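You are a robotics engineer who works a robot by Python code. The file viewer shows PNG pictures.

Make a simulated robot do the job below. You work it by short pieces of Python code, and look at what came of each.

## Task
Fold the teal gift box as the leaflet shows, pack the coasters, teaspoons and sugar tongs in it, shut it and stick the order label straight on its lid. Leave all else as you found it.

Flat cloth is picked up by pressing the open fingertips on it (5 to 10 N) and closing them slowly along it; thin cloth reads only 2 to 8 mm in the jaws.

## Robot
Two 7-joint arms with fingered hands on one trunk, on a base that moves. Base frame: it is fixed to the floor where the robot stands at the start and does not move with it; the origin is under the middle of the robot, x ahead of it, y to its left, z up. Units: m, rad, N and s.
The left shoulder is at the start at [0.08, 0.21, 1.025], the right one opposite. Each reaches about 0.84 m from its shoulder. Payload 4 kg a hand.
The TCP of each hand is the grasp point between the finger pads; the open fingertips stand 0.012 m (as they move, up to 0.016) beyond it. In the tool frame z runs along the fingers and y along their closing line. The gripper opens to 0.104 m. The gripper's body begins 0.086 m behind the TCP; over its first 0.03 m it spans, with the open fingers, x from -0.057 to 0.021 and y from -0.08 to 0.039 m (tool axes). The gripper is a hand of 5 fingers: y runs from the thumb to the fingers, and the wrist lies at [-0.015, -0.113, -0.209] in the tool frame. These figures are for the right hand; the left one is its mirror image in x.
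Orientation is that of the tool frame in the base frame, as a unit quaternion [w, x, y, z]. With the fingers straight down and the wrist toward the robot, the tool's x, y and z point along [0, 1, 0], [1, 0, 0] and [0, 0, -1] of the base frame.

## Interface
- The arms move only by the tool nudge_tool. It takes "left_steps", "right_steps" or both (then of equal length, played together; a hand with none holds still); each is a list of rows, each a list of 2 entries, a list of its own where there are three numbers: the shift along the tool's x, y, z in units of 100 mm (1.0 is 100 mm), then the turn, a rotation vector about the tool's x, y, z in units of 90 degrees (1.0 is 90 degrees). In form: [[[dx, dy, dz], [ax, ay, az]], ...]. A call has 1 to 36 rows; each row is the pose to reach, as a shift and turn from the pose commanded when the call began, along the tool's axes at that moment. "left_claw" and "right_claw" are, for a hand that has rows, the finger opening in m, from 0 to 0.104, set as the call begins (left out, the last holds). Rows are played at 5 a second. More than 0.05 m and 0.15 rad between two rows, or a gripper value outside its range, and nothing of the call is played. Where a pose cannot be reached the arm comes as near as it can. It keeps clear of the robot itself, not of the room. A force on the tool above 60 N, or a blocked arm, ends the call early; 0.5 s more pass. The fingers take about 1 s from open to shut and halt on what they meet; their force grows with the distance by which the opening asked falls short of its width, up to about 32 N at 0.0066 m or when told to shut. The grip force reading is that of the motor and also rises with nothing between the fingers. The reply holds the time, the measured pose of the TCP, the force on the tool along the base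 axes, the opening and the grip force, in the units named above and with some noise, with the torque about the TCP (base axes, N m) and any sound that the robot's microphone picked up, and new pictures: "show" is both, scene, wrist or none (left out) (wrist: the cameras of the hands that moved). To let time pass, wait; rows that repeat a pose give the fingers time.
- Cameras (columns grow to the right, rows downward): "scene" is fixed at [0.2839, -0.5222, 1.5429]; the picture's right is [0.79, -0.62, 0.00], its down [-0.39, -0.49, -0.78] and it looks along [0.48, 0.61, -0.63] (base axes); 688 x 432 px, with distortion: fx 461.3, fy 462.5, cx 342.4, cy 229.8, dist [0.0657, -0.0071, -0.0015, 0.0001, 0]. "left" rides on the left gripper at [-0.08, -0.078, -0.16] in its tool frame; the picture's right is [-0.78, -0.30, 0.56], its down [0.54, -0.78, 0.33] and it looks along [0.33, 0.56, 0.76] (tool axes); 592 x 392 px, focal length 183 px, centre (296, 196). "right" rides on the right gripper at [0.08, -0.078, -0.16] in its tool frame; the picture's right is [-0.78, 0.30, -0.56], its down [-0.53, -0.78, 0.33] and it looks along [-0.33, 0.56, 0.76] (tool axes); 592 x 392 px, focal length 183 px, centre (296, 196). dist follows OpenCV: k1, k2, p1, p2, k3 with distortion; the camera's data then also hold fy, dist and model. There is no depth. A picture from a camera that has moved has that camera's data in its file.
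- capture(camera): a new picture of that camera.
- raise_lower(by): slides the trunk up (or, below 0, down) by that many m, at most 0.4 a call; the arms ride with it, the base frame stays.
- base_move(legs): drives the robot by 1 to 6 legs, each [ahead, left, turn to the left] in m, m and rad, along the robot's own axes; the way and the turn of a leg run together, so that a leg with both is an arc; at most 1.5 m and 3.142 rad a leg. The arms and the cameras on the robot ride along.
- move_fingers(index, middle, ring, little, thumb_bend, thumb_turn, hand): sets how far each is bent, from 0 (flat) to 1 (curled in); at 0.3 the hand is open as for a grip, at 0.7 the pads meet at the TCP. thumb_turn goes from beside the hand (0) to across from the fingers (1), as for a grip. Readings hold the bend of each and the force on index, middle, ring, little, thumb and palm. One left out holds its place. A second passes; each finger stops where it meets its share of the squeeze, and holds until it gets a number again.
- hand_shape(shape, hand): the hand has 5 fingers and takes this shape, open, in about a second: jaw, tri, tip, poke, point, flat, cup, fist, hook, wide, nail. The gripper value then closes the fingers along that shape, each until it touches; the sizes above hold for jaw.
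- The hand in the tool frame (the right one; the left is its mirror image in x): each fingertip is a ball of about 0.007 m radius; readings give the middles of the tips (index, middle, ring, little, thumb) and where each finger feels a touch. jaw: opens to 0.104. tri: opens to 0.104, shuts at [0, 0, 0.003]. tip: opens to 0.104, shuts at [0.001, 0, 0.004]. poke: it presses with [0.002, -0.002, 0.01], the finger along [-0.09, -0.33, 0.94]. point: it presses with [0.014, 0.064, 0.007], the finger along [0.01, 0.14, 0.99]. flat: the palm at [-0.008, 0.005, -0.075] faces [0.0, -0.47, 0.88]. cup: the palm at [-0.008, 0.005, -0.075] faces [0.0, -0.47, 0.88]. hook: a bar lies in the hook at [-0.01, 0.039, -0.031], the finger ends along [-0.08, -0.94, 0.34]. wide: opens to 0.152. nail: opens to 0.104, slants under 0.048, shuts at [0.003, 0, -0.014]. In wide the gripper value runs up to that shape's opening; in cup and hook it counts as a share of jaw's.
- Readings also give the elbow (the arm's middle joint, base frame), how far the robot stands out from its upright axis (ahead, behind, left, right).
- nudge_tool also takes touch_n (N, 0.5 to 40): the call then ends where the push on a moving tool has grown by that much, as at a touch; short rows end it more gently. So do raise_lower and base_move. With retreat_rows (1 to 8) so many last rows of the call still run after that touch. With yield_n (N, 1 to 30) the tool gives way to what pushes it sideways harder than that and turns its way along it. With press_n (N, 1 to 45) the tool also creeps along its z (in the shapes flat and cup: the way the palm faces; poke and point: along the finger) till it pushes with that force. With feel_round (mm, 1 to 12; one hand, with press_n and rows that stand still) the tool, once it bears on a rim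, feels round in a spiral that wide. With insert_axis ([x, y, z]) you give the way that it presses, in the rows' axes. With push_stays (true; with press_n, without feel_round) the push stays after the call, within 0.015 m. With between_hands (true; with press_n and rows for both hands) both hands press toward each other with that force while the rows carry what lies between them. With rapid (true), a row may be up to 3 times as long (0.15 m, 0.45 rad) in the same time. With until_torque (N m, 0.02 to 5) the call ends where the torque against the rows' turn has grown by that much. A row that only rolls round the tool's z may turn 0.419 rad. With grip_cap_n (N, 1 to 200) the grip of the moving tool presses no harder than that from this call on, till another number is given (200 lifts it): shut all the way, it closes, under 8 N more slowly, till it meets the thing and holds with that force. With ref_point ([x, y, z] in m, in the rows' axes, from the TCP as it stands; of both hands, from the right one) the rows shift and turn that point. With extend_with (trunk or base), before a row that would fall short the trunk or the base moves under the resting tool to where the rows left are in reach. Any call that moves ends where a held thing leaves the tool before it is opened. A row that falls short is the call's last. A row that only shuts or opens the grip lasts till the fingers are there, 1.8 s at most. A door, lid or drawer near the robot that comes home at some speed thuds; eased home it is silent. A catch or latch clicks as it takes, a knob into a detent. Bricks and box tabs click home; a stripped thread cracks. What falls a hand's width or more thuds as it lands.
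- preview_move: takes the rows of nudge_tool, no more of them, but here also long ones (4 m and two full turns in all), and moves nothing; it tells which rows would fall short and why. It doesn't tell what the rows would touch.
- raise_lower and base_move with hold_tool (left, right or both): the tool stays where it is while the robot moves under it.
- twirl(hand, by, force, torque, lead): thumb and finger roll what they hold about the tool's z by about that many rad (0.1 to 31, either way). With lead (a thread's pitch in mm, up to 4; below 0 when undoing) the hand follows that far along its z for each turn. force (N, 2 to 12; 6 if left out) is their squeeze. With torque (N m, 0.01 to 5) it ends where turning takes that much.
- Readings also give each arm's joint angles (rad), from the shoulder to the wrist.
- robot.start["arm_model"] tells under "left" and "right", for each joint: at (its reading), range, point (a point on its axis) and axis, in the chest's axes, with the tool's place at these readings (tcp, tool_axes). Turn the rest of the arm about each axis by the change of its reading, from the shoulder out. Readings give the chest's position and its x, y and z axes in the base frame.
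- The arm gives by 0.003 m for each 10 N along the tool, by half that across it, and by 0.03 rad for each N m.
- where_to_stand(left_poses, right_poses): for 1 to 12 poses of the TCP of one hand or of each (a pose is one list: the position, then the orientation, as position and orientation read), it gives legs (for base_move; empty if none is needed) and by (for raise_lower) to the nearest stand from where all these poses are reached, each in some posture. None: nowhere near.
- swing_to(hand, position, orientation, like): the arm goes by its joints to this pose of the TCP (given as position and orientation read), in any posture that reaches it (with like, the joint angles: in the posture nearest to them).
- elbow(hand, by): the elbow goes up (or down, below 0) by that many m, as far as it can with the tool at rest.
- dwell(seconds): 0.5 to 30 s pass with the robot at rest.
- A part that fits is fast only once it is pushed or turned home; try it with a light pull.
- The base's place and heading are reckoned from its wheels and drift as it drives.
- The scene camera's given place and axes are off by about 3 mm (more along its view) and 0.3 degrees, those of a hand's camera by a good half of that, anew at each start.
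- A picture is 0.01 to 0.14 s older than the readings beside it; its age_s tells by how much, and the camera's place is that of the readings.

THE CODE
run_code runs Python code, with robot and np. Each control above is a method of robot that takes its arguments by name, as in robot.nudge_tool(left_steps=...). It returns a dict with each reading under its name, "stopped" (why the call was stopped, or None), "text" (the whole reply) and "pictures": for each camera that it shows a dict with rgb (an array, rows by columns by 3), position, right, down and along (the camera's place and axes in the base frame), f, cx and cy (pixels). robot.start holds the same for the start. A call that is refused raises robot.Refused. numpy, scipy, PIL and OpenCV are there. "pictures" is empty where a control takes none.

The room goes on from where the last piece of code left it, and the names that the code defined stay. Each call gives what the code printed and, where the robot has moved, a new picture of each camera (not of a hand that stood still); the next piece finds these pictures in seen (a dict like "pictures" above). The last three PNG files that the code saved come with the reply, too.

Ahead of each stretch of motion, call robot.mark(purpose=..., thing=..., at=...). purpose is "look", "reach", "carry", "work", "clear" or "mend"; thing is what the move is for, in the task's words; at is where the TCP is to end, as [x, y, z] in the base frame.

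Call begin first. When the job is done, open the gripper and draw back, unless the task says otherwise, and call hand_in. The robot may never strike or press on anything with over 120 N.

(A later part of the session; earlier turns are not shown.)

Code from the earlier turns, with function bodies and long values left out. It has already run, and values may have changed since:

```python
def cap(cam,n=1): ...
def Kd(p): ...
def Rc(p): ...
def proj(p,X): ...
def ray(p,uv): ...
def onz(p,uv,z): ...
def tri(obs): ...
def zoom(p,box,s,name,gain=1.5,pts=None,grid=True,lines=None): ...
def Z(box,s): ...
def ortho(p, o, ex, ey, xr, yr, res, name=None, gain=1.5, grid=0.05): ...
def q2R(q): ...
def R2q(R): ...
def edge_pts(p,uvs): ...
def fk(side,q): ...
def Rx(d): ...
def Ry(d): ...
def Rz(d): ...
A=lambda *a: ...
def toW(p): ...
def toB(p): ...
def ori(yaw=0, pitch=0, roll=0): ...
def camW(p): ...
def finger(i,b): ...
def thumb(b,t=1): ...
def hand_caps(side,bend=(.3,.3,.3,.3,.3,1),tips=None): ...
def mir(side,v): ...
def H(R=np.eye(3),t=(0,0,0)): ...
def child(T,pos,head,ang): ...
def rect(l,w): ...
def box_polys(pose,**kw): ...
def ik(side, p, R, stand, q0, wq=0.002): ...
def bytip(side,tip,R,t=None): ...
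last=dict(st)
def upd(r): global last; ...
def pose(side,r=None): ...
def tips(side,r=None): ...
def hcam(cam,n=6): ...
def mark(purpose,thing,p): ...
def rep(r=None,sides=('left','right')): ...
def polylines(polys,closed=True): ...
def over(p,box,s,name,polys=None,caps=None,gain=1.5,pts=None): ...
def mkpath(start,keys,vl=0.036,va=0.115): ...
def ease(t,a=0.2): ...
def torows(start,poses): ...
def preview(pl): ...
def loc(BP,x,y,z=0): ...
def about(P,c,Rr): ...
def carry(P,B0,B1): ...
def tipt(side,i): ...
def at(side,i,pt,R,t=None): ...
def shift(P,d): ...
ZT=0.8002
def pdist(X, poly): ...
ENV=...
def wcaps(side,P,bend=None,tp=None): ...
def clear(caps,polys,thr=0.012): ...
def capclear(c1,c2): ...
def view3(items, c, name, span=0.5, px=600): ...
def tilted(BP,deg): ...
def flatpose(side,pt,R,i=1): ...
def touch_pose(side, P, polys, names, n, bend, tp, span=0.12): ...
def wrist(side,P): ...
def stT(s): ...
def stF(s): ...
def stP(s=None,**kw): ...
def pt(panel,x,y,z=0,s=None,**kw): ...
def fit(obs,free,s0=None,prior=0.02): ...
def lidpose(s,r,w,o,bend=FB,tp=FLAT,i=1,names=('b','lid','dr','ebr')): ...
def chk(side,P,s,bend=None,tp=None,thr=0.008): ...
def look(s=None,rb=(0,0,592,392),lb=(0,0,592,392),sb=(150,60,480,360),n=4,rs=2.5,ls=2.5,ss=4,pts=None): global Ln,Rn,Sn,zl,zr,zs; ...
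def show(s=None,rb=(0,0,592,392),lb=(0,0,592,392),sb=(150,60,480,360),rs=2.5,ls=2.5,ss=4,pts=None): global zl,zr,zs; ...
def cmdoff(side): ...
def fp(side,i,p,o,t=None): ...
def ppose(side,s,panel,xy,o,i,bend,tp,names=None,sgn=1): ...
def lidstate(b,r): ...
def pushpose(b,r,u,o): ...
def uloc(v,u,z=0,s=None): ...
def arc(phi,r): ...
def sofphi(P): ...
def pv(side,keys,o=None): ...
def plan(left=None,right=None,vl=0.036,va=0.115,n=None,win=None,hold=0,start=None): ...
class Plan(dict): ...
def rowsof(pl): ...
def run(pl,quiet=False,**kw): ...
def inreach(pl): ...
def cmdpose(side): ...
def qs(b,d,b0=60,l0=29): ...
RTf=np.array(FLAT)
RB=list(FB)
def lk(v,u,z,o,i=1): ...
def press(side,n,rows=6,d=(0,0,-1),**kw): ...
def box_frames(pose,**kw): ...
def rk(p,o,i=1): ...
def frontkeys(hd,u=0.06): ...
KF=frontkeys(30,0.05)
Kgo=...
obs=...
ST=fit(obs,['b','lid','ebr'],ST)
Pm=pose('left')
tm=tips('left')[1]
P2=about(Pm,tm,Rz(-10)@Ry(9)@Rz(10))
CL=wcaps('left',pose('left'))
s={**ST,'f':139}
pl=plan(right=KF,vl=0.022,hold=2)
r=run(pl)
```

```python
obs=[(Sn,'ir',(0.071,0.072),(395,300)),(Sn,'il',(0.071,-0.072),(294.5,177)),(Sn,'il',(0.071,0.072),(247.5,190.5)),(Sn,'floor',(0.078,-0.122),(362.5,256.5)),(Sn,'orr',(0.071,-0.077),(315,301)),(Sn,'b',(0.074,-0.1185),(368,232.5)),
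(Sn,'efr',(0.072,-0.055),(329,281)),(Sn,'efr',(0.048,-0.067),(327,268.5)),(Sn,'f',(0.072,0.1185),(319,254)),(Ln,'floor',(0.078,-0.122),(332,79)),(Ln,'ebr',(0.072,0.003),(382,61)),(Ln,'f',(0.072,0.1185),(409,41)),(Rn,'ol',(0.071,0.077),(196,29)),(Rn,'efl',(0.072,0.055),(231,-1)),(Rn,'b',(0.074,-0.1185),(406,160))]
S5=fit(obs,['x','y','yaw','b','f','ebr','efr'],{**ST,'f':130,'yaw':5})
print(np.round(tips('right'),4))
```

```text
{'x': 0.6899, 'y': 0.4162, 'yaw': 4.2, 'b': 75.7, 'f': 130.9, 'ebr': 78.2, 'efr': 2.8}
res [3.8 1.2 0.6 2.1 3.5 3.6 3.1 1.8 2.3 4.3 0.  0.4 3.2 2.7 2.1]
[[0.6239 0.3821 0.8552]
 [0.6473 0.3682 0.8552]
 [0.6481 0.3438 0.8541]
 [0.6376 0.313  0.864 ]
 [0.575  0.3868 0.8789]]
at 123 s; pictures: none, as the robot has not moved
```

```python
ST=S5
P=shift(pose('right'),(0.002,0,-0.028))
pl=plan(right=[P],vl=0.007); assert inreach(pl)
mark('work','teal gift box: crease the front wall',P[0])
r=run(pl,touch_n=9); print(np.round(tips('right'),4))
look({**ST,'f':141},(100,0,500,250),(200,0,592,250),(220,130,400,320),4,3.5,3.5,6)
```

```text
t 124.7 stopped: stopped in row 6 (right hand): the force on the tool changed by as much as was asked; the commanded pose now lies on the row's line, as far along as the tool got []
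right p [0.5506 0.3234 0.8213] F [-1.   0.4  4.6] ff [0.1, 4.8, 0.0, 0.0, 0.1, 0.0] bend [0.0, 0.0, 0.0, 0.02, 0.7, 0.0] w 0.0001 q [-0.3   0.42 -0.94  1.65 -0.09 -1.41  0.74]
["right joints allow a turn about the tool's z of: [1.222, -3.491]", "stopped in row 6 (right hand): the force on the tool changed by as much as was asked; the commanded pose now lies on the row's line, as far along as the tool got"]
 err right [ 2.   1.3 14.9] mm [ 1.3 -2.9  0. ] rows 6
[[0.6267 0.3829 0.8473]
 [0.6468 0.3683 0.8419]
 [0.651  0.3447 0.8466]
 [0.6412 0.3149 0.8555]
 [0.5767 0.3871 0.8686]]
at 125 s; pictures: scene, right, r.png, l.png, s.png
```

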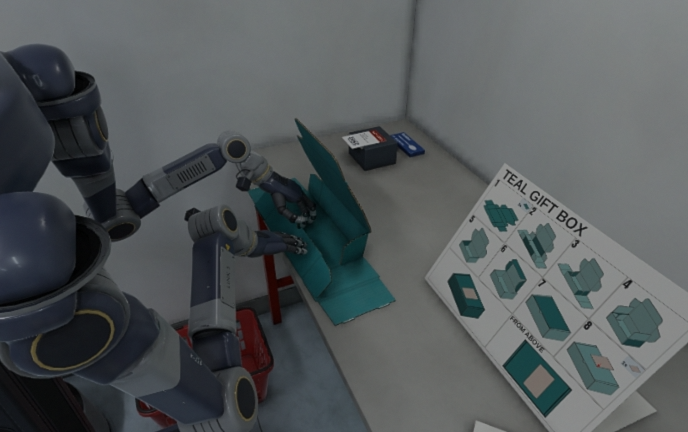

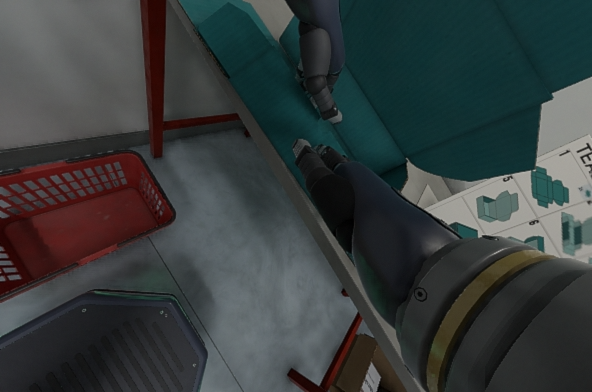

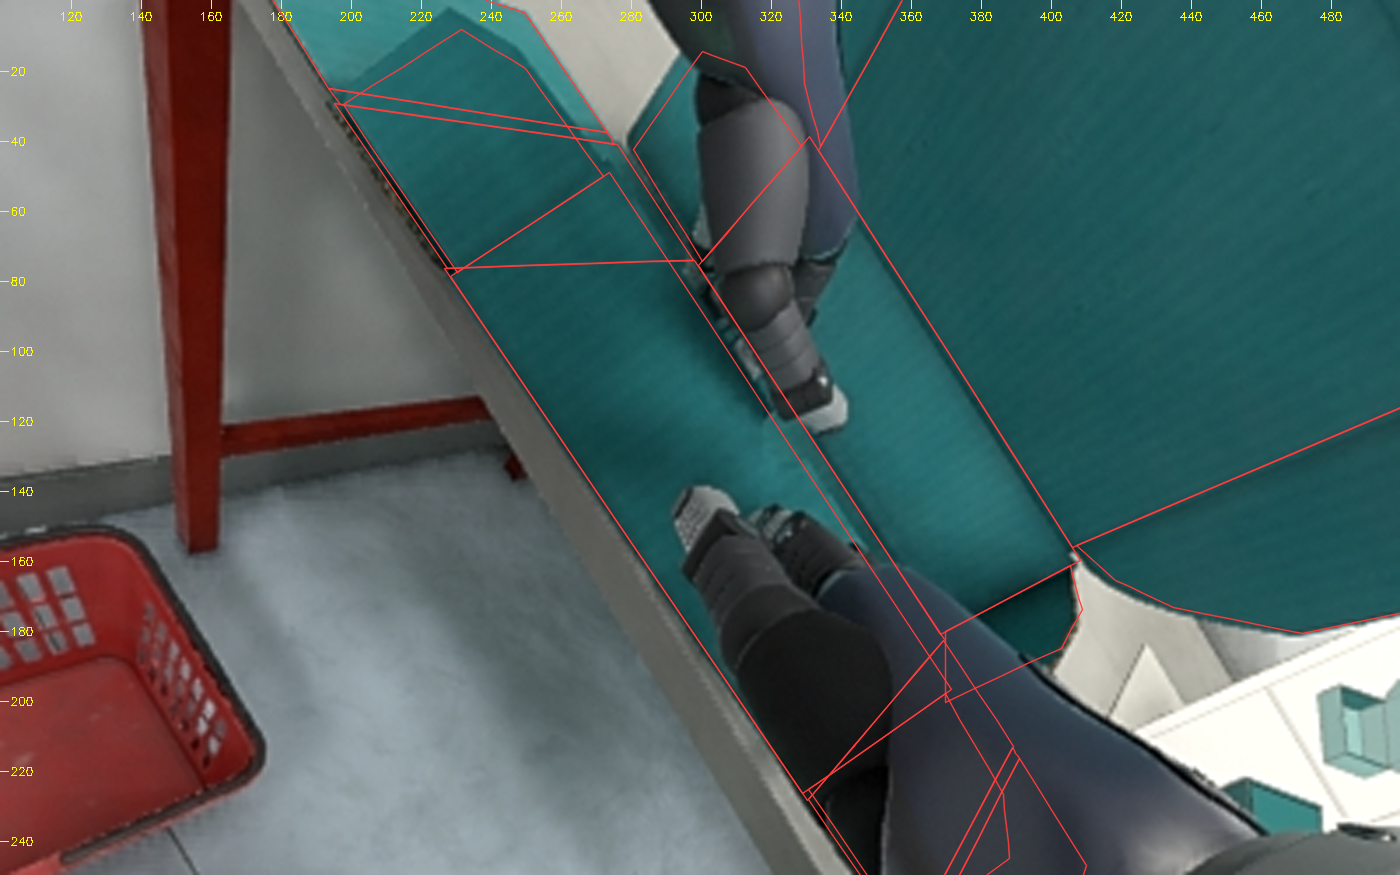

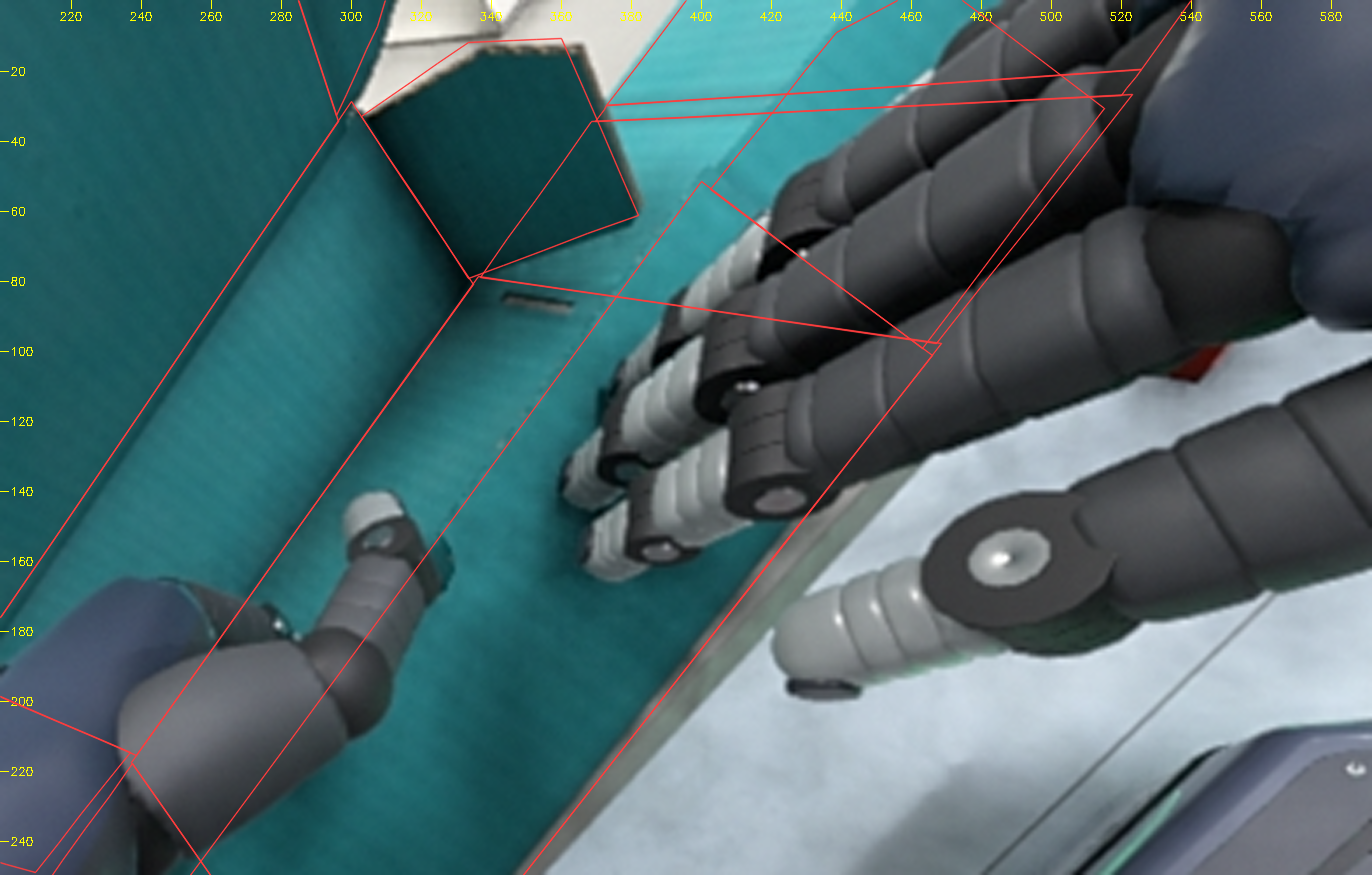

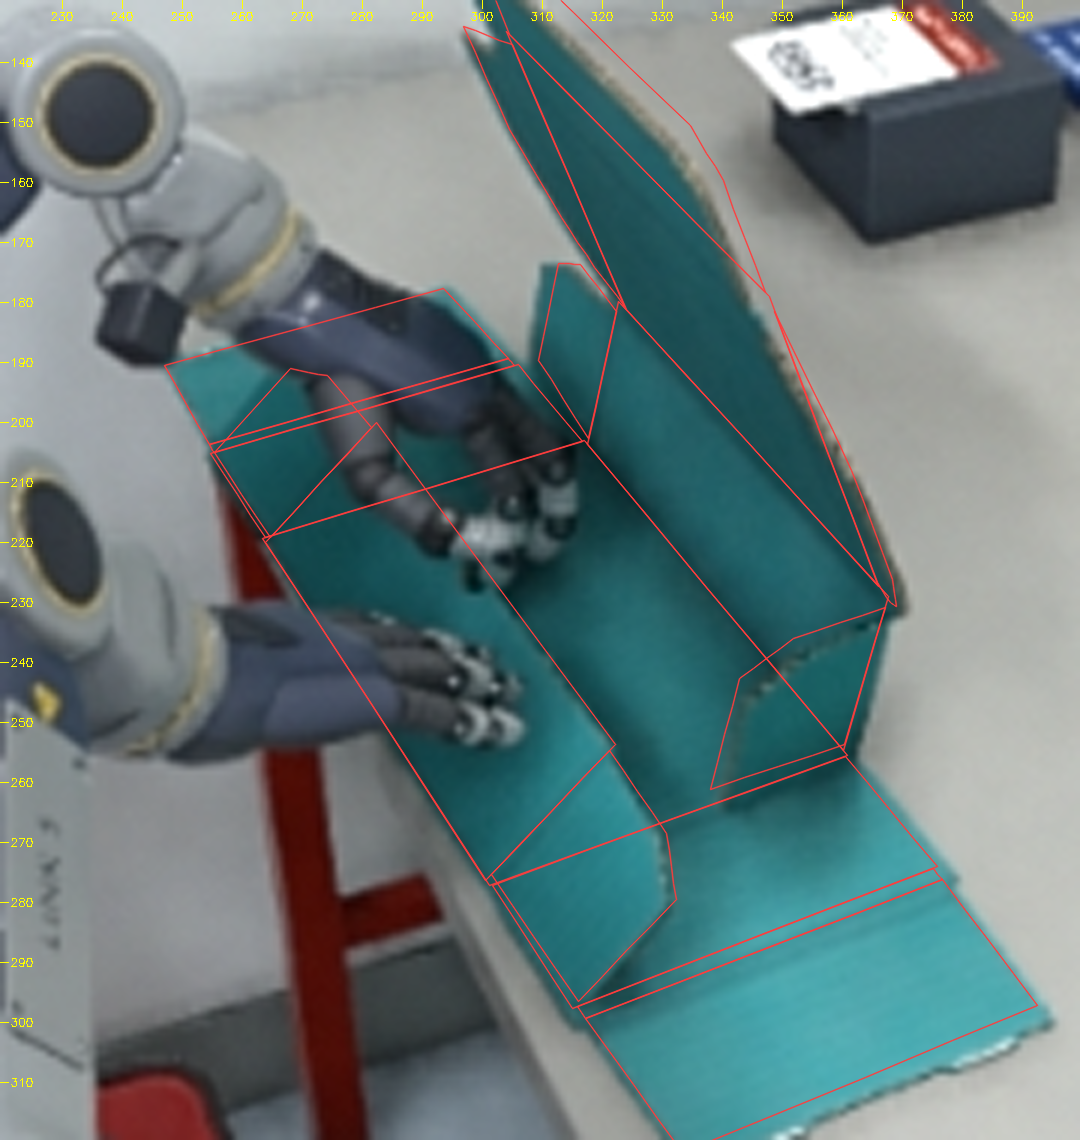

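```python
mark('work','teal gift box: hold the front crease',pose('right')[0])
for d in (0.6,7.0):
    r=upd(robot.dwell(seconds=d)); print(r['time'],np.round(toW(r['right_mean force']),2),r['right_finger forces'],np.round(tips('right')[1],4))
ST={**ST,'y':0.4145,'x':0.691,'yaw':4.4,'efr':0}
K=[ppose('right',{**ST,'f':f},'f',(r_,u),(hd,pit,0),1,RB,RTf,names=['f','efr'],sgn=1)[0] for f,r_,u,hd,pit in [(120,0.052,0.05,30,0),(90,0.05,0.06,26,4),(66,0.046,0.085,20,8)]]
s={**ST,'f':70}; T=stF(s)['efr'][0]
K.append(at('right',1,T[:3,:3]@A(0.052,-0.022,-0.016)+T[:3,3],ori(14,8,0),RTf[1]))
pl=plan(right=K,vl=0.028); assert inreach(pl)
print([min(list(clear(wcaps('right',P,RB,RTf),{**ENV},0.1).values())+[99]) for P in pl['right']])
mark('reach','teal gift box: front right ear',K[-1][0])
r=run(pl); print(np.round(tips('right'),4))
ST['f']=76
look(ST,(100,0,500,250),(200,0,592,300),(220,130,400,320),4,3.5,3.5,6)
```

```text
125.3 [-1.72 -0.18  5.48] [0.0, 5.1, 0.0, 0.1, 0.0, 0.0] [0.6455 0.3687 0.841 ]
132.3 [-3.47 -0.52  3.79] [0.0, 5.7, 0.0, 0.0, 0.1, 0.0] [0.6463 0.3687 0.8413]
[40, 45, 41, 32, 22, 13, 11]
t 134.2 stopped: None []
right p [0.5021 0.2217 0.7811] F [-0.5 -0.6 -0.5] ff [0.0, 0.0, 0.1, 0.0, 0.1, 0.0] bend [0.0, 0.01, 0.0, 0.03, 0.7, 0.0] w 0.0001 q [-0.14 -0.24 -0.87  1.89 -0.71 -1.17  0.8 ]
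["right joints allow a turn about the tool's z of: [0.873, -4.712]"]
 err right [ 0.1 -1.3 -1.9] mm [-0.2  1.2 -0.6] rows 7
[[0.5892 0.2551 0.8173]
 [0.605  0.2352 0.8139]
 [0.6012 0.2114 0.8166]
 [0.5808 0.1853 0.8225]
 [0.5407 0.2734 0.8343]]
at 134 s; pictures: scene, right, r.png, l.png, s.png
```

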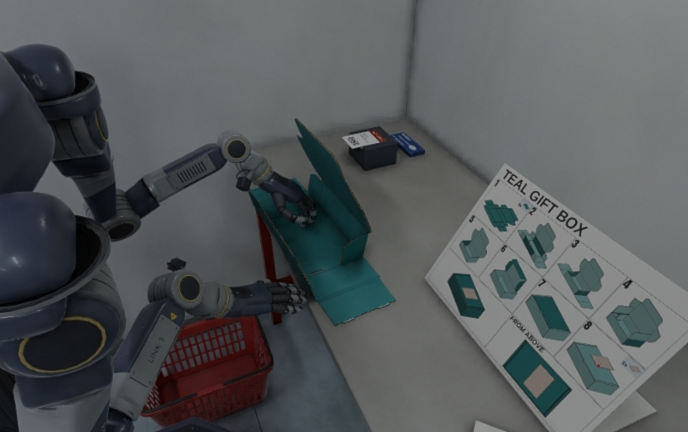

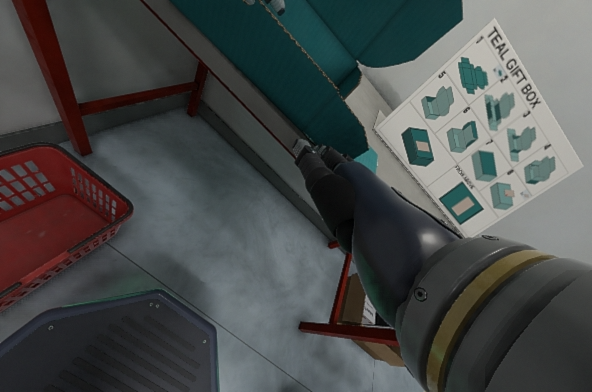

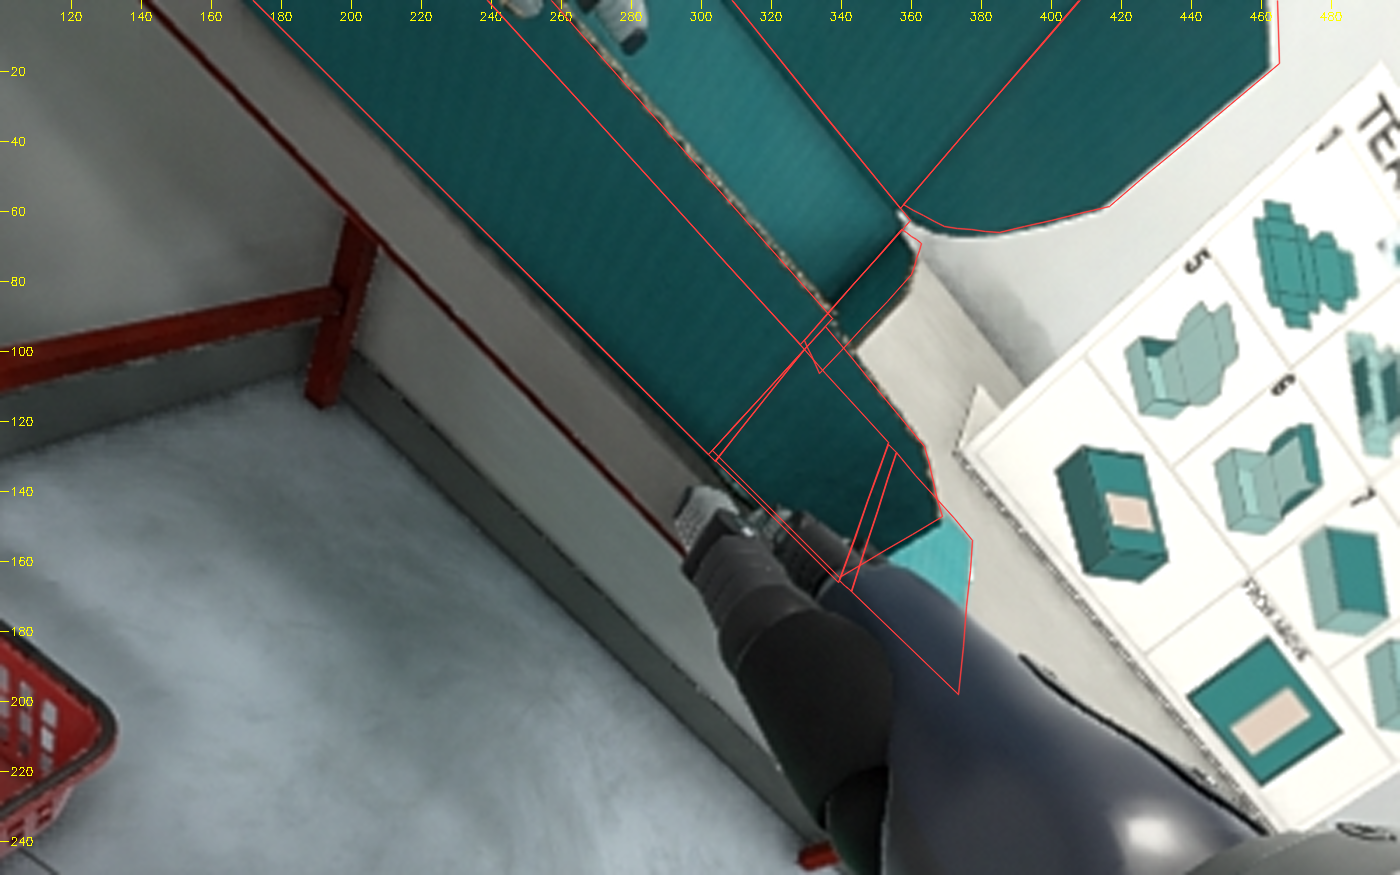

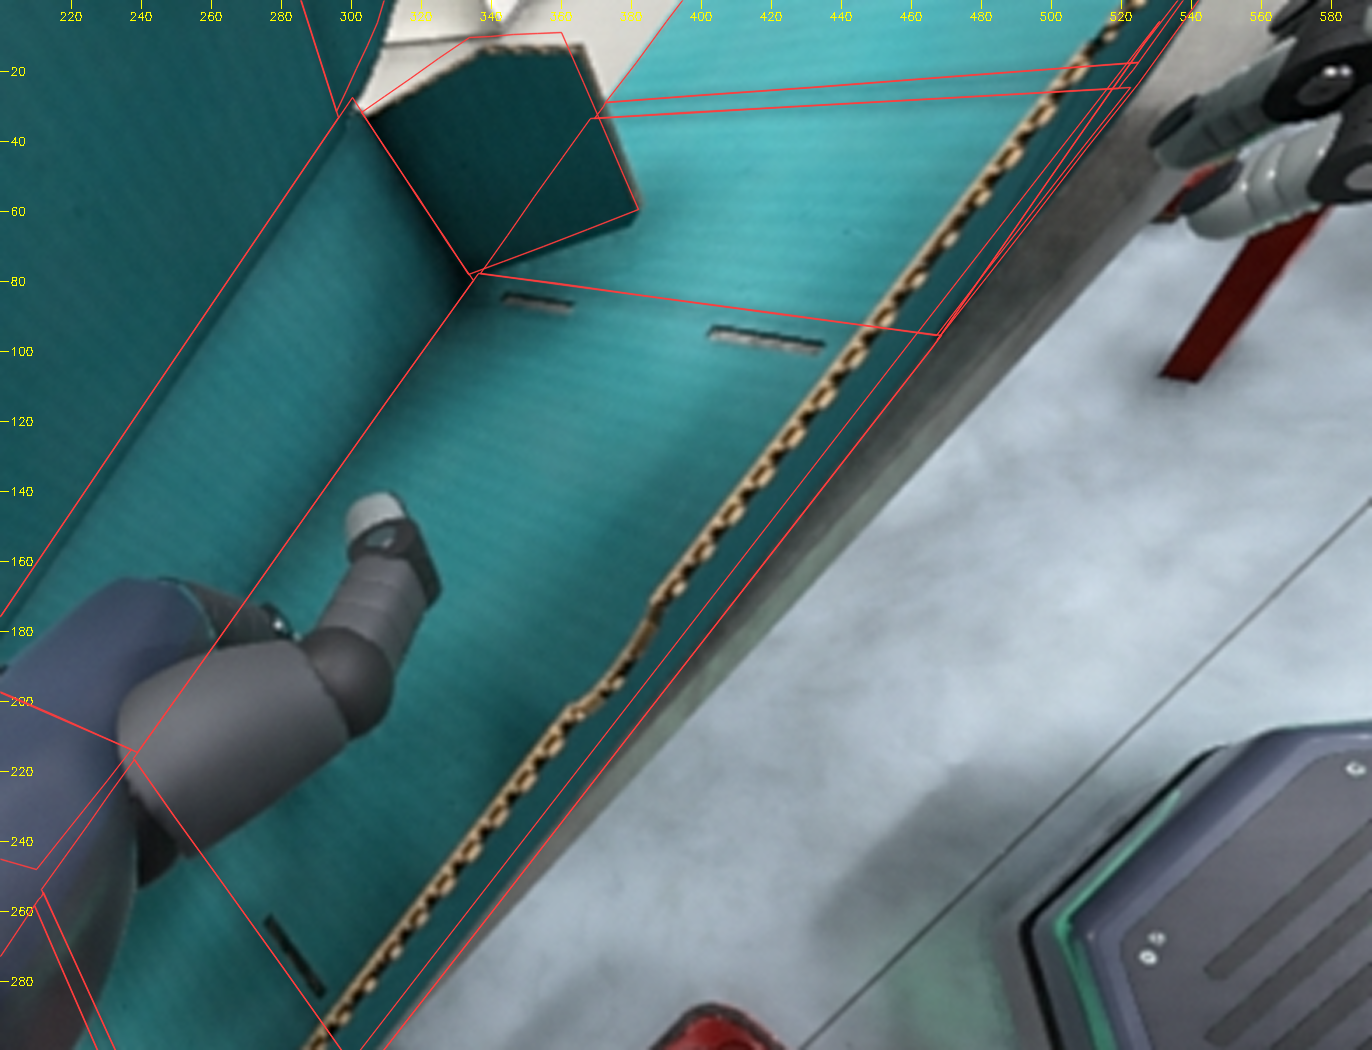

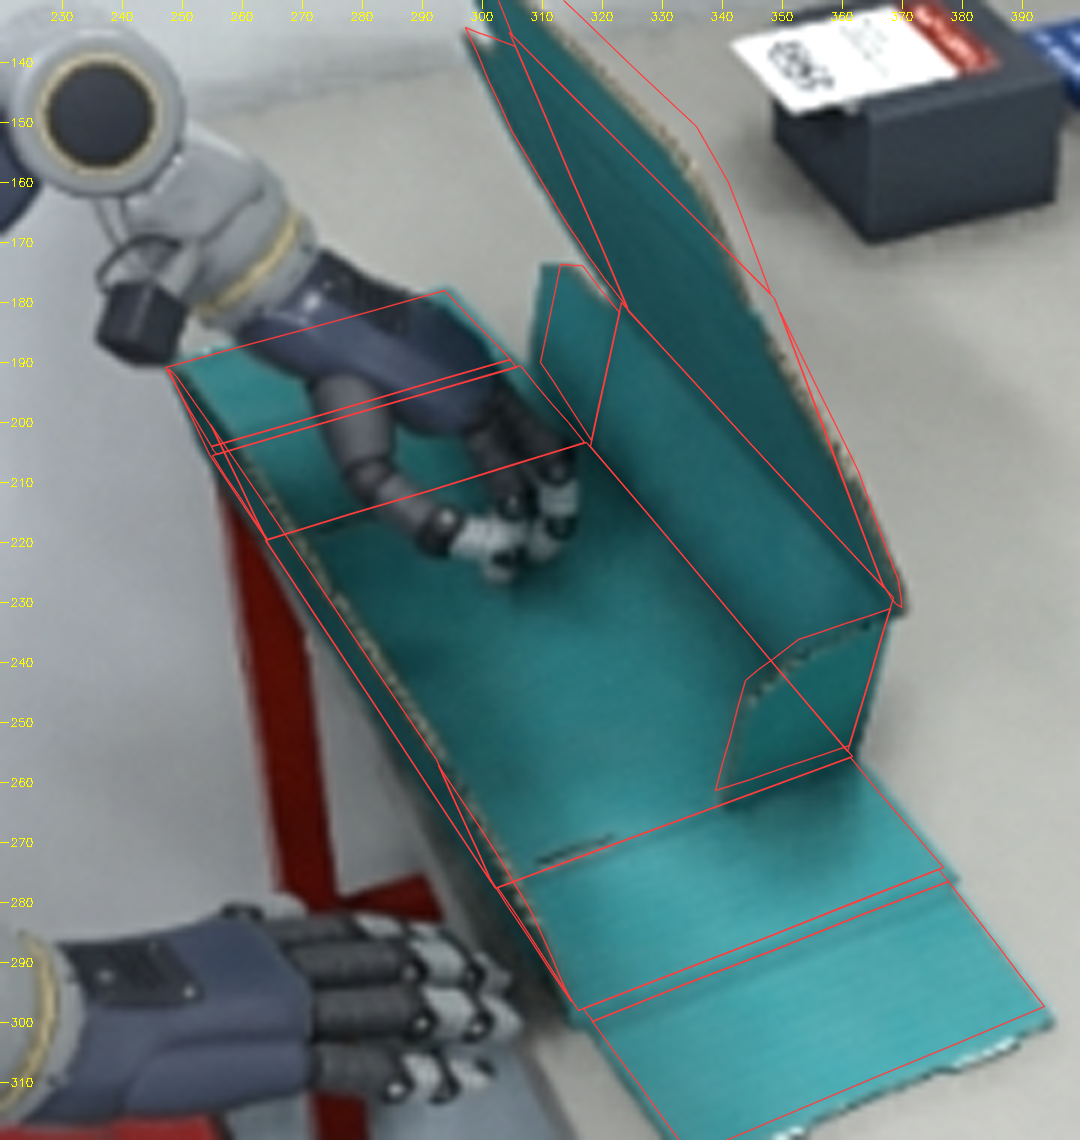

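```python
ST['f']=80; ST['b']=77; ST['lid']=34
CL=wcaps('left',pose('left'))
KE=[]
for e,a,o,i in [(0,0.054,(14,6,0),1),(30,0.052,(34,5,0),1),(60,0.05,(56,4,0),1),(90,0.054,(76,3,0),1),(115,0.046,(92,2,0),0),(140,0.046,(104,2,0),0)]:
    s={**ST,'efr':e,'f':87 if 10<e<80 else (83 if e<100 else 78)}
    T=stF(s)['efr'][0]; X=T[:3,:3]@A(a,-0.018,-0.008)+T[:3,3]; X[2]=max(X[2],ZT+(0.02 if i else 0.023))
    P=at('right',i,X,ori(*o),RTf[i]); KE.append(P)
    print(e,np.round(X,3),np.round(wrist('right',P),2),clear(wcaps('right',P,RB,RTf),{**stP(s),**ENV},0.008),capclear(wcaps('right',P,RB,RTf),CL))
print(pv('right',KE))
```

```text
0 [0.616 0.236 0.82 ] [0.39 0.17 0.99] {'f1/efr': 1, 'f2/efr': 6} (np.float64(0.161), 'f0/th')
30 [0.644 0.243 0.82 ] [0.45 0.11 0.99] {'f1/efr': 1} (np.float64(0.153), 'f0/th')
60 [0.663 0.261 0.821] [0.54 0.07 1.  ] {'f1/efr': 1, 'f0/efr': 7} (np.float64(0.14), 'f0/th')
90 [0.674 0.286 0.826] [0.62 0.06 1.  ] {'f1/efr': 1, 'f0/efr': 3} (np.float64(0.117), 'f1/th')
115 [0.662 0.306 0.828] [0.7  0.09 1.01] {'f3/ebr': -5, 'f0/efr': 1, 'f1/efr': 2, 'f2/ebr': 5} (np.float64(0.091), 'f1/th')
140 [0.651 0.323 0.826] [0.73 0.12 1.  ] {'f3/ebr': -8, 'f0/efr': 1, 'f1/efr': 7} (np.float64(0.072), 'f1/th')
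every row is in reach
at 134 s; pictures: scene
```

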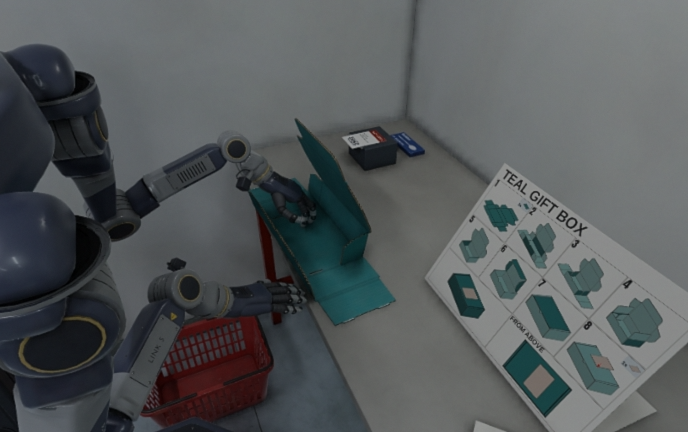

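```python
pl=plan(right=KE,vl=0.02,va=0.1); assert inreach(pl)
mark('work','teal gift box: fold the front right ear in',KE[-1][0])
r=run(pl)
ST['efr']=77
def rl(v,u,z,o,i=1,s=None):
    s=s or ST; return at('right',i,uloc(v,u,z,s),ori(o[0]+s['yaw'],o[1],o[2]),RTf[i])
K=[rl(-0.028,-0.125,0.025,(96,2,0),0),rl(0.0,-0.17,0.025,(94,2,0),0),rl(0.08,-0.17,0.025,(94,3,0),0),rl(0.106,-0.14,0.022,(95,4,0),0),rl(0.102,-0.104,0.021,(95,4,0),0)]
pl=plan(right=K,vl=0.03); assert inreach(pl)
print([min(list(clear(wcaps('right',P,RB,RTf),{**stP(ST),**ENV},0.1).values())+[99]) for P in pl['right']])
mark('reach','teal gift box: behind the back wall',K[-1][0])
r=run(pl); print(np.round(tips('right'),4))
look(ST,(100,0,500,250),(200,0,592,300),(220,130,400,320),4,3.5,3.5,6)
```

```text
t 138.8 stopped: None []
right p [0.6853 0.2335 0.8006] F [ 0.4 -0.7  0. ] ff [0.7, 0.0, 0.1, 0.3, 0.0, 0.1] bend [0.0, 0.0, 0.0, 0.01, 0.7, 0.0] w 0.0001 q [-0.12  0.72 -0.44  0.98  0.94 -1.48 -1.33]
["right joints allow a turn about the tool's z of: [3.665, -0.873]"]
 err right [-0.2  0.2  2.4] mm [ 0.  -0.3 -0.3] rows 21
['right hand would fall short: row 8, 9, 10, 11 (row 8: joint 4 at its end (1 is at the shoulder); short by 0.026 m and 0.017 rad; the last pose is in reach with the trunk moved by -0.2 m; with extend_with the robot looks for a place from which the rows are in reach)']
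Traceback (most recent call last):
  File "code84", line 8, in <module>
    pl=plan(right=K,vl=0.03); assert inreach(pl)
                                     ~~~~~~~^^^^
AssertionError
at 139 s; pictures: scene, right
```

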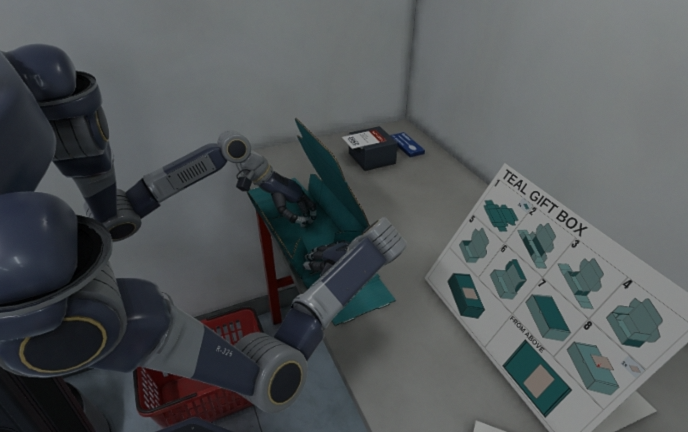

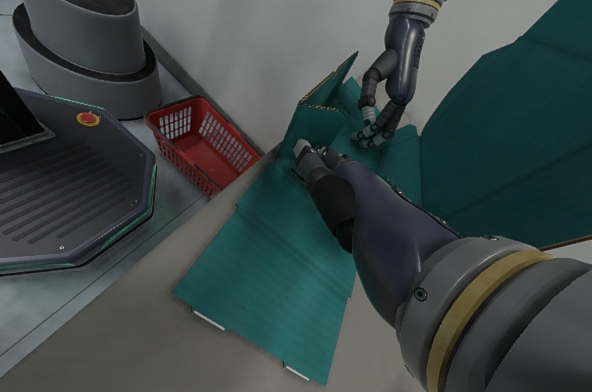

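```python
K=[rl(-0.028,-0.125,0.025,(94,2,0),0),rl(0.0,-0.17,0.025,(86,2,0),0),rl(0.08,-0.17,0.025,(76,3,0),0),rl(0.106,-0.14,0.022,(74,3,0),0),rl(0.102,-0.107,0.021,(74,3,0),0)]
pl=plan(right=K,vl=0.03); assert inreach(pl)
print([min(list(clear(wcaps('right',P,RB,RTf),{**stP(ST),**ENV},0.1).values())+[99]) for P in pl['right']])
mark('reach','teal gift box: behind the back wall',K[-1][0])
r=run(pl); print(np.round(tips('right'),4))
look(ST,(100,0,500,250),(200,0,592,300),(220,130,400,320),4,3.5,3.5,6)
```

```text
[-9, -7, 0, 11, 12, 13, 11, 9, 9, 6]
t 141.3 stopped: None []
right p [0.7965 0.2207 0.7897] F [ 3.  -3.9 -0.7] ff [5.0, 0.1, 0.1, 0.0, 0.1, 0.0] bend [0.03, 0.0, 0.0, 0.0, 0.7, 0.0] w 0.096 q [-0.15  0.89 -0.32  0.64  0.88 -1.18 -1.17]
["right joints allow a turn about the tool's z of: [2.443, -0.349]"]
 err right [ 3.1  0.2 -1.7] mm [-0.2  0.1 -0.5] rows 10
[[0.8081 0.3128 0.8155]
 [0.8298 0.3212 0.8141]
 [0.849  0.3079 0.8185]
 [0.8662 0.282  0.8288]
 [0.7673 0.2813 0.8393]]
at 142 s; pictures: scene, right, r.png, l.png, s.png
```

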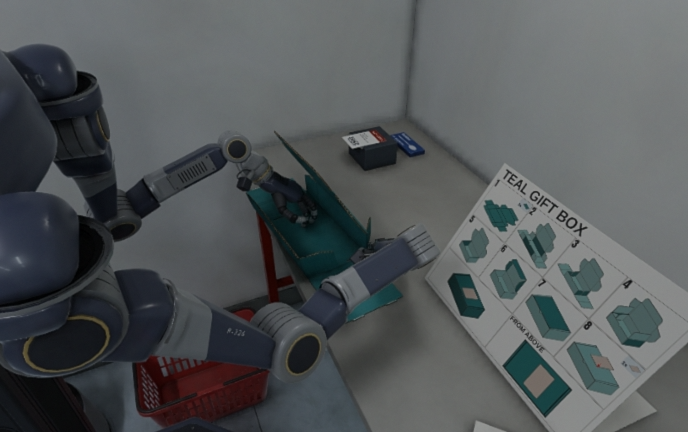

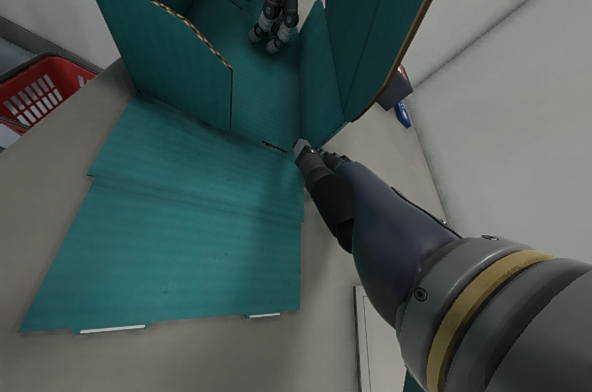

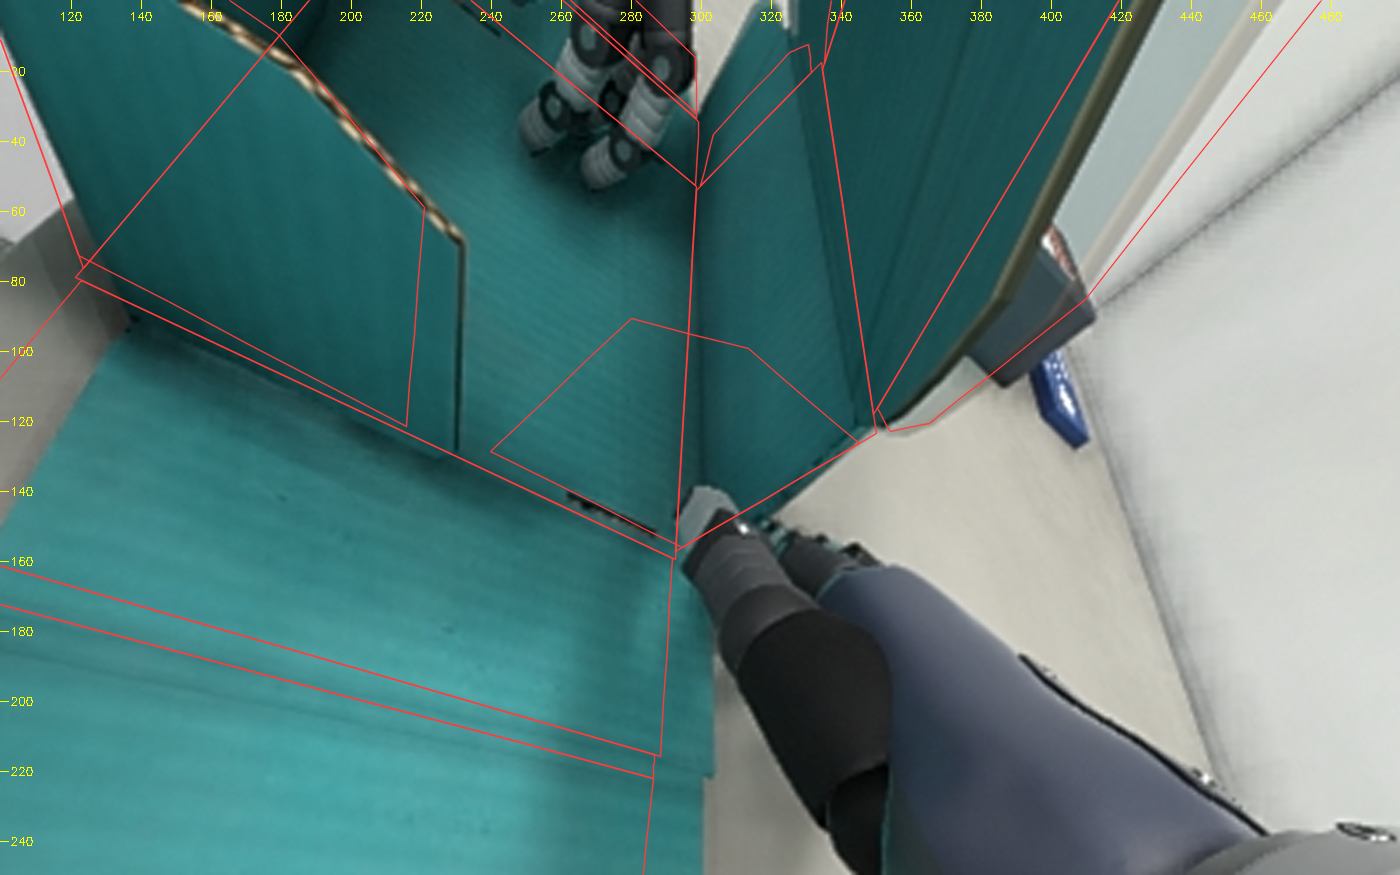

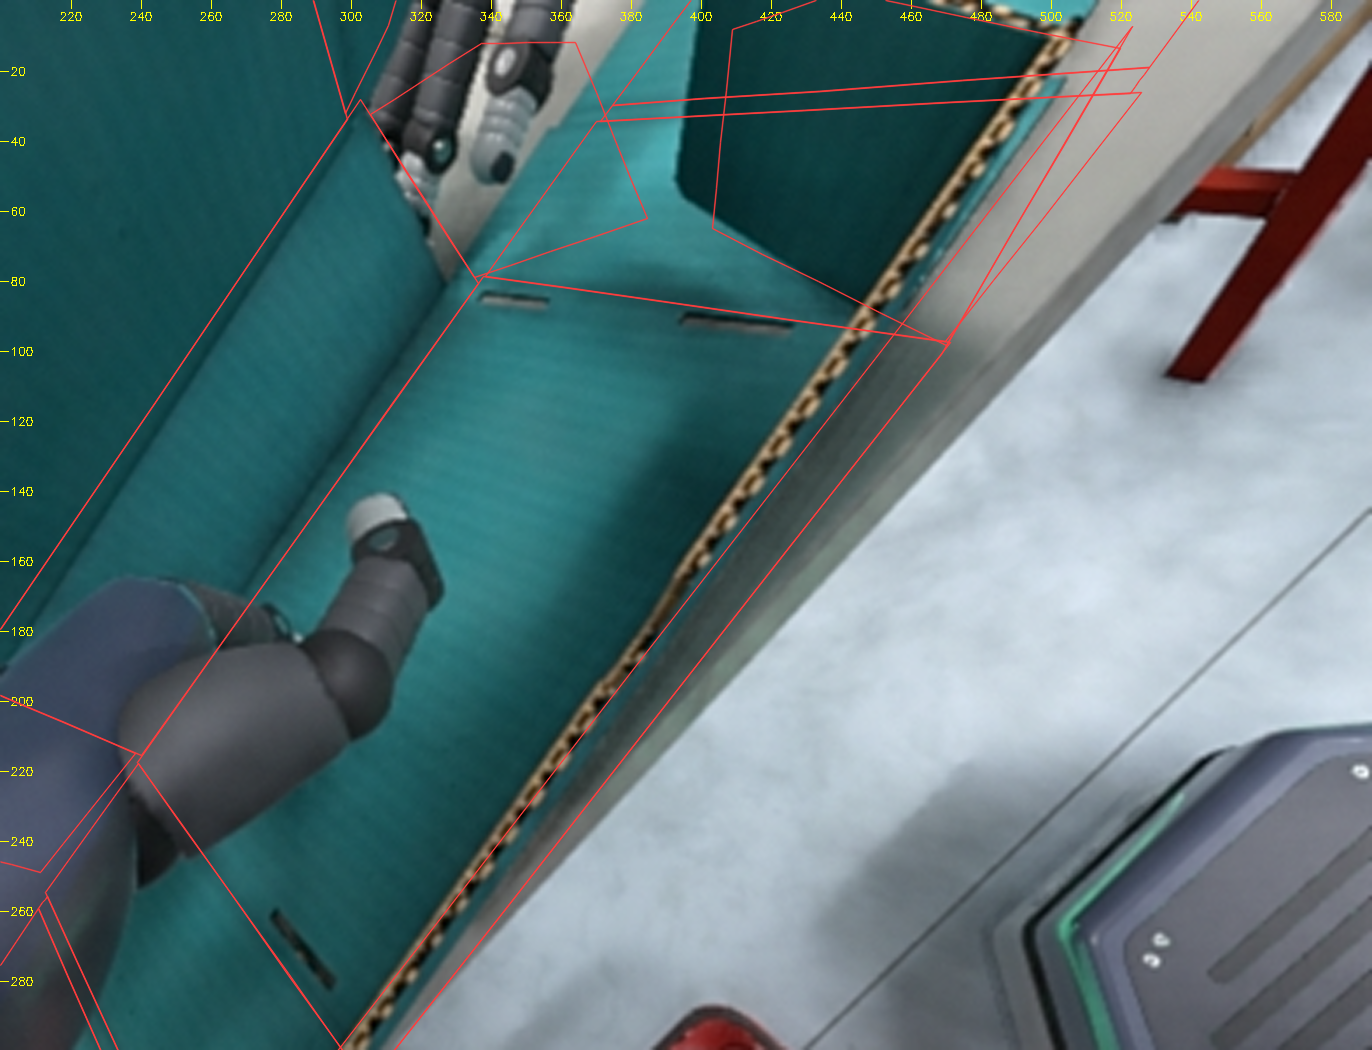

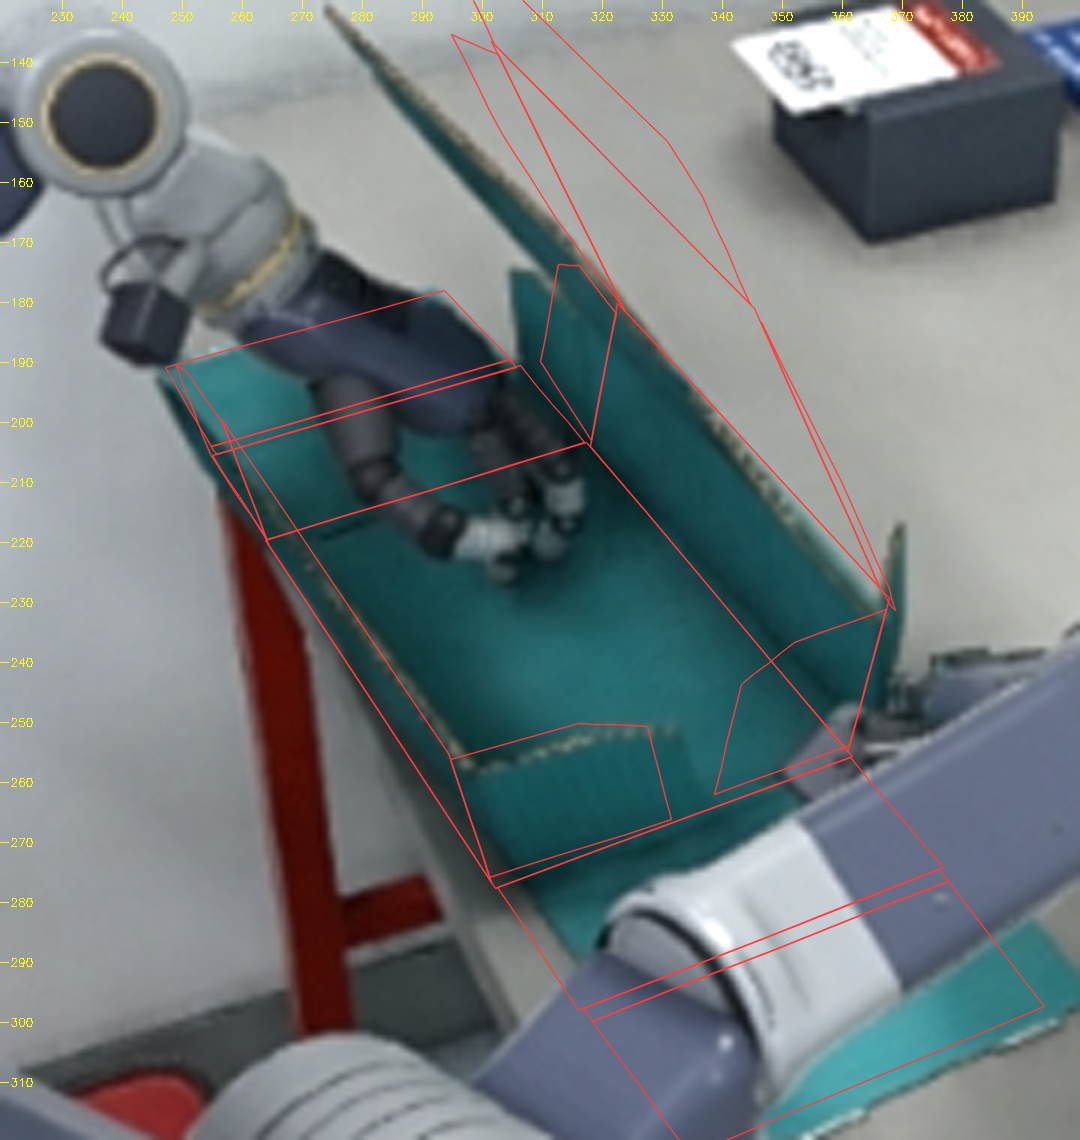

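```python
obs=[(Rn,'ir',(0.071,0.072),(299,311)),(Rn,'ir',(0.071,-0.072),(19,333)),(Rn,'floor',(-0.078,-0.122),(137,93)),(Rn,'orr',(0.071,-0.077),(87,176)),(Rn,'orr',(0.071,0.077),(303,221)),(Rn,'efr',(0.072,-0.055),(232,69)),(Rn,'efr',(0.072,-0.003),(230.5,129)),(Rn,'b',(0.074,-0.1185),(347,121)),(Rn,'b',(0.074,0.1185),(327,11)),
(Sn,'tuck',(0.066,0.092),(274,131)),(Sn,'ebr',(0.072,0.055),(369.5,217)),(Sn,'f',(0.072,0.1185),(297,256.5)),(Sn,'ir',(0.071,0.072),(402,296)),(Ln,'floor',(0.078,-0.122),(327,79)),(Ln,'efr',(0.072,-0.003),(394,54)),(Rn,'dr',(0.065,0.068),(387,86))]
S6=fit(obs,['x','y','yaw','b','lid','f','efr','ebr','dr'],{**ST,'ebr':-125,'yaw':7,'b':85})
show(S6,(0,0,592,392),(200,0,592,300),(300,180,430,320),2.5,3.5,8,None)
print(last['right_touch'],np.round(Rz(-S6['yaw'])@(tips('right')-A(S6['x'],S6['y'],ZT)).T,3).T)
```

```text
{'x': 0.6982, 'y': 0.4094, 'yaw': 7.2, 'b': 90.4, 'lid': 31.9, 'f': 75.6, 'efr': 76.4, 'ebr': -140.4, 'dr': 9.3}
res [0.9 0.5 3.  6.5 1.6 2.2 1.1 1.3 3.  0.1 0.3 2.4 1.4 5.4 1.8 0. ]
[[0.0121, 0.101, -0.0205], None, None, None, None] [[ 0.097 -0.11   0.015]
 [ 0.12  -0.104  0.014]
 [ 0.137 -0.12   0.018]
 [ 0.151 -0.148  0.029]
 [ 0.053 -0.136  0.039]]
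at 142 s; pictures: r.png, l.png, s.png
```

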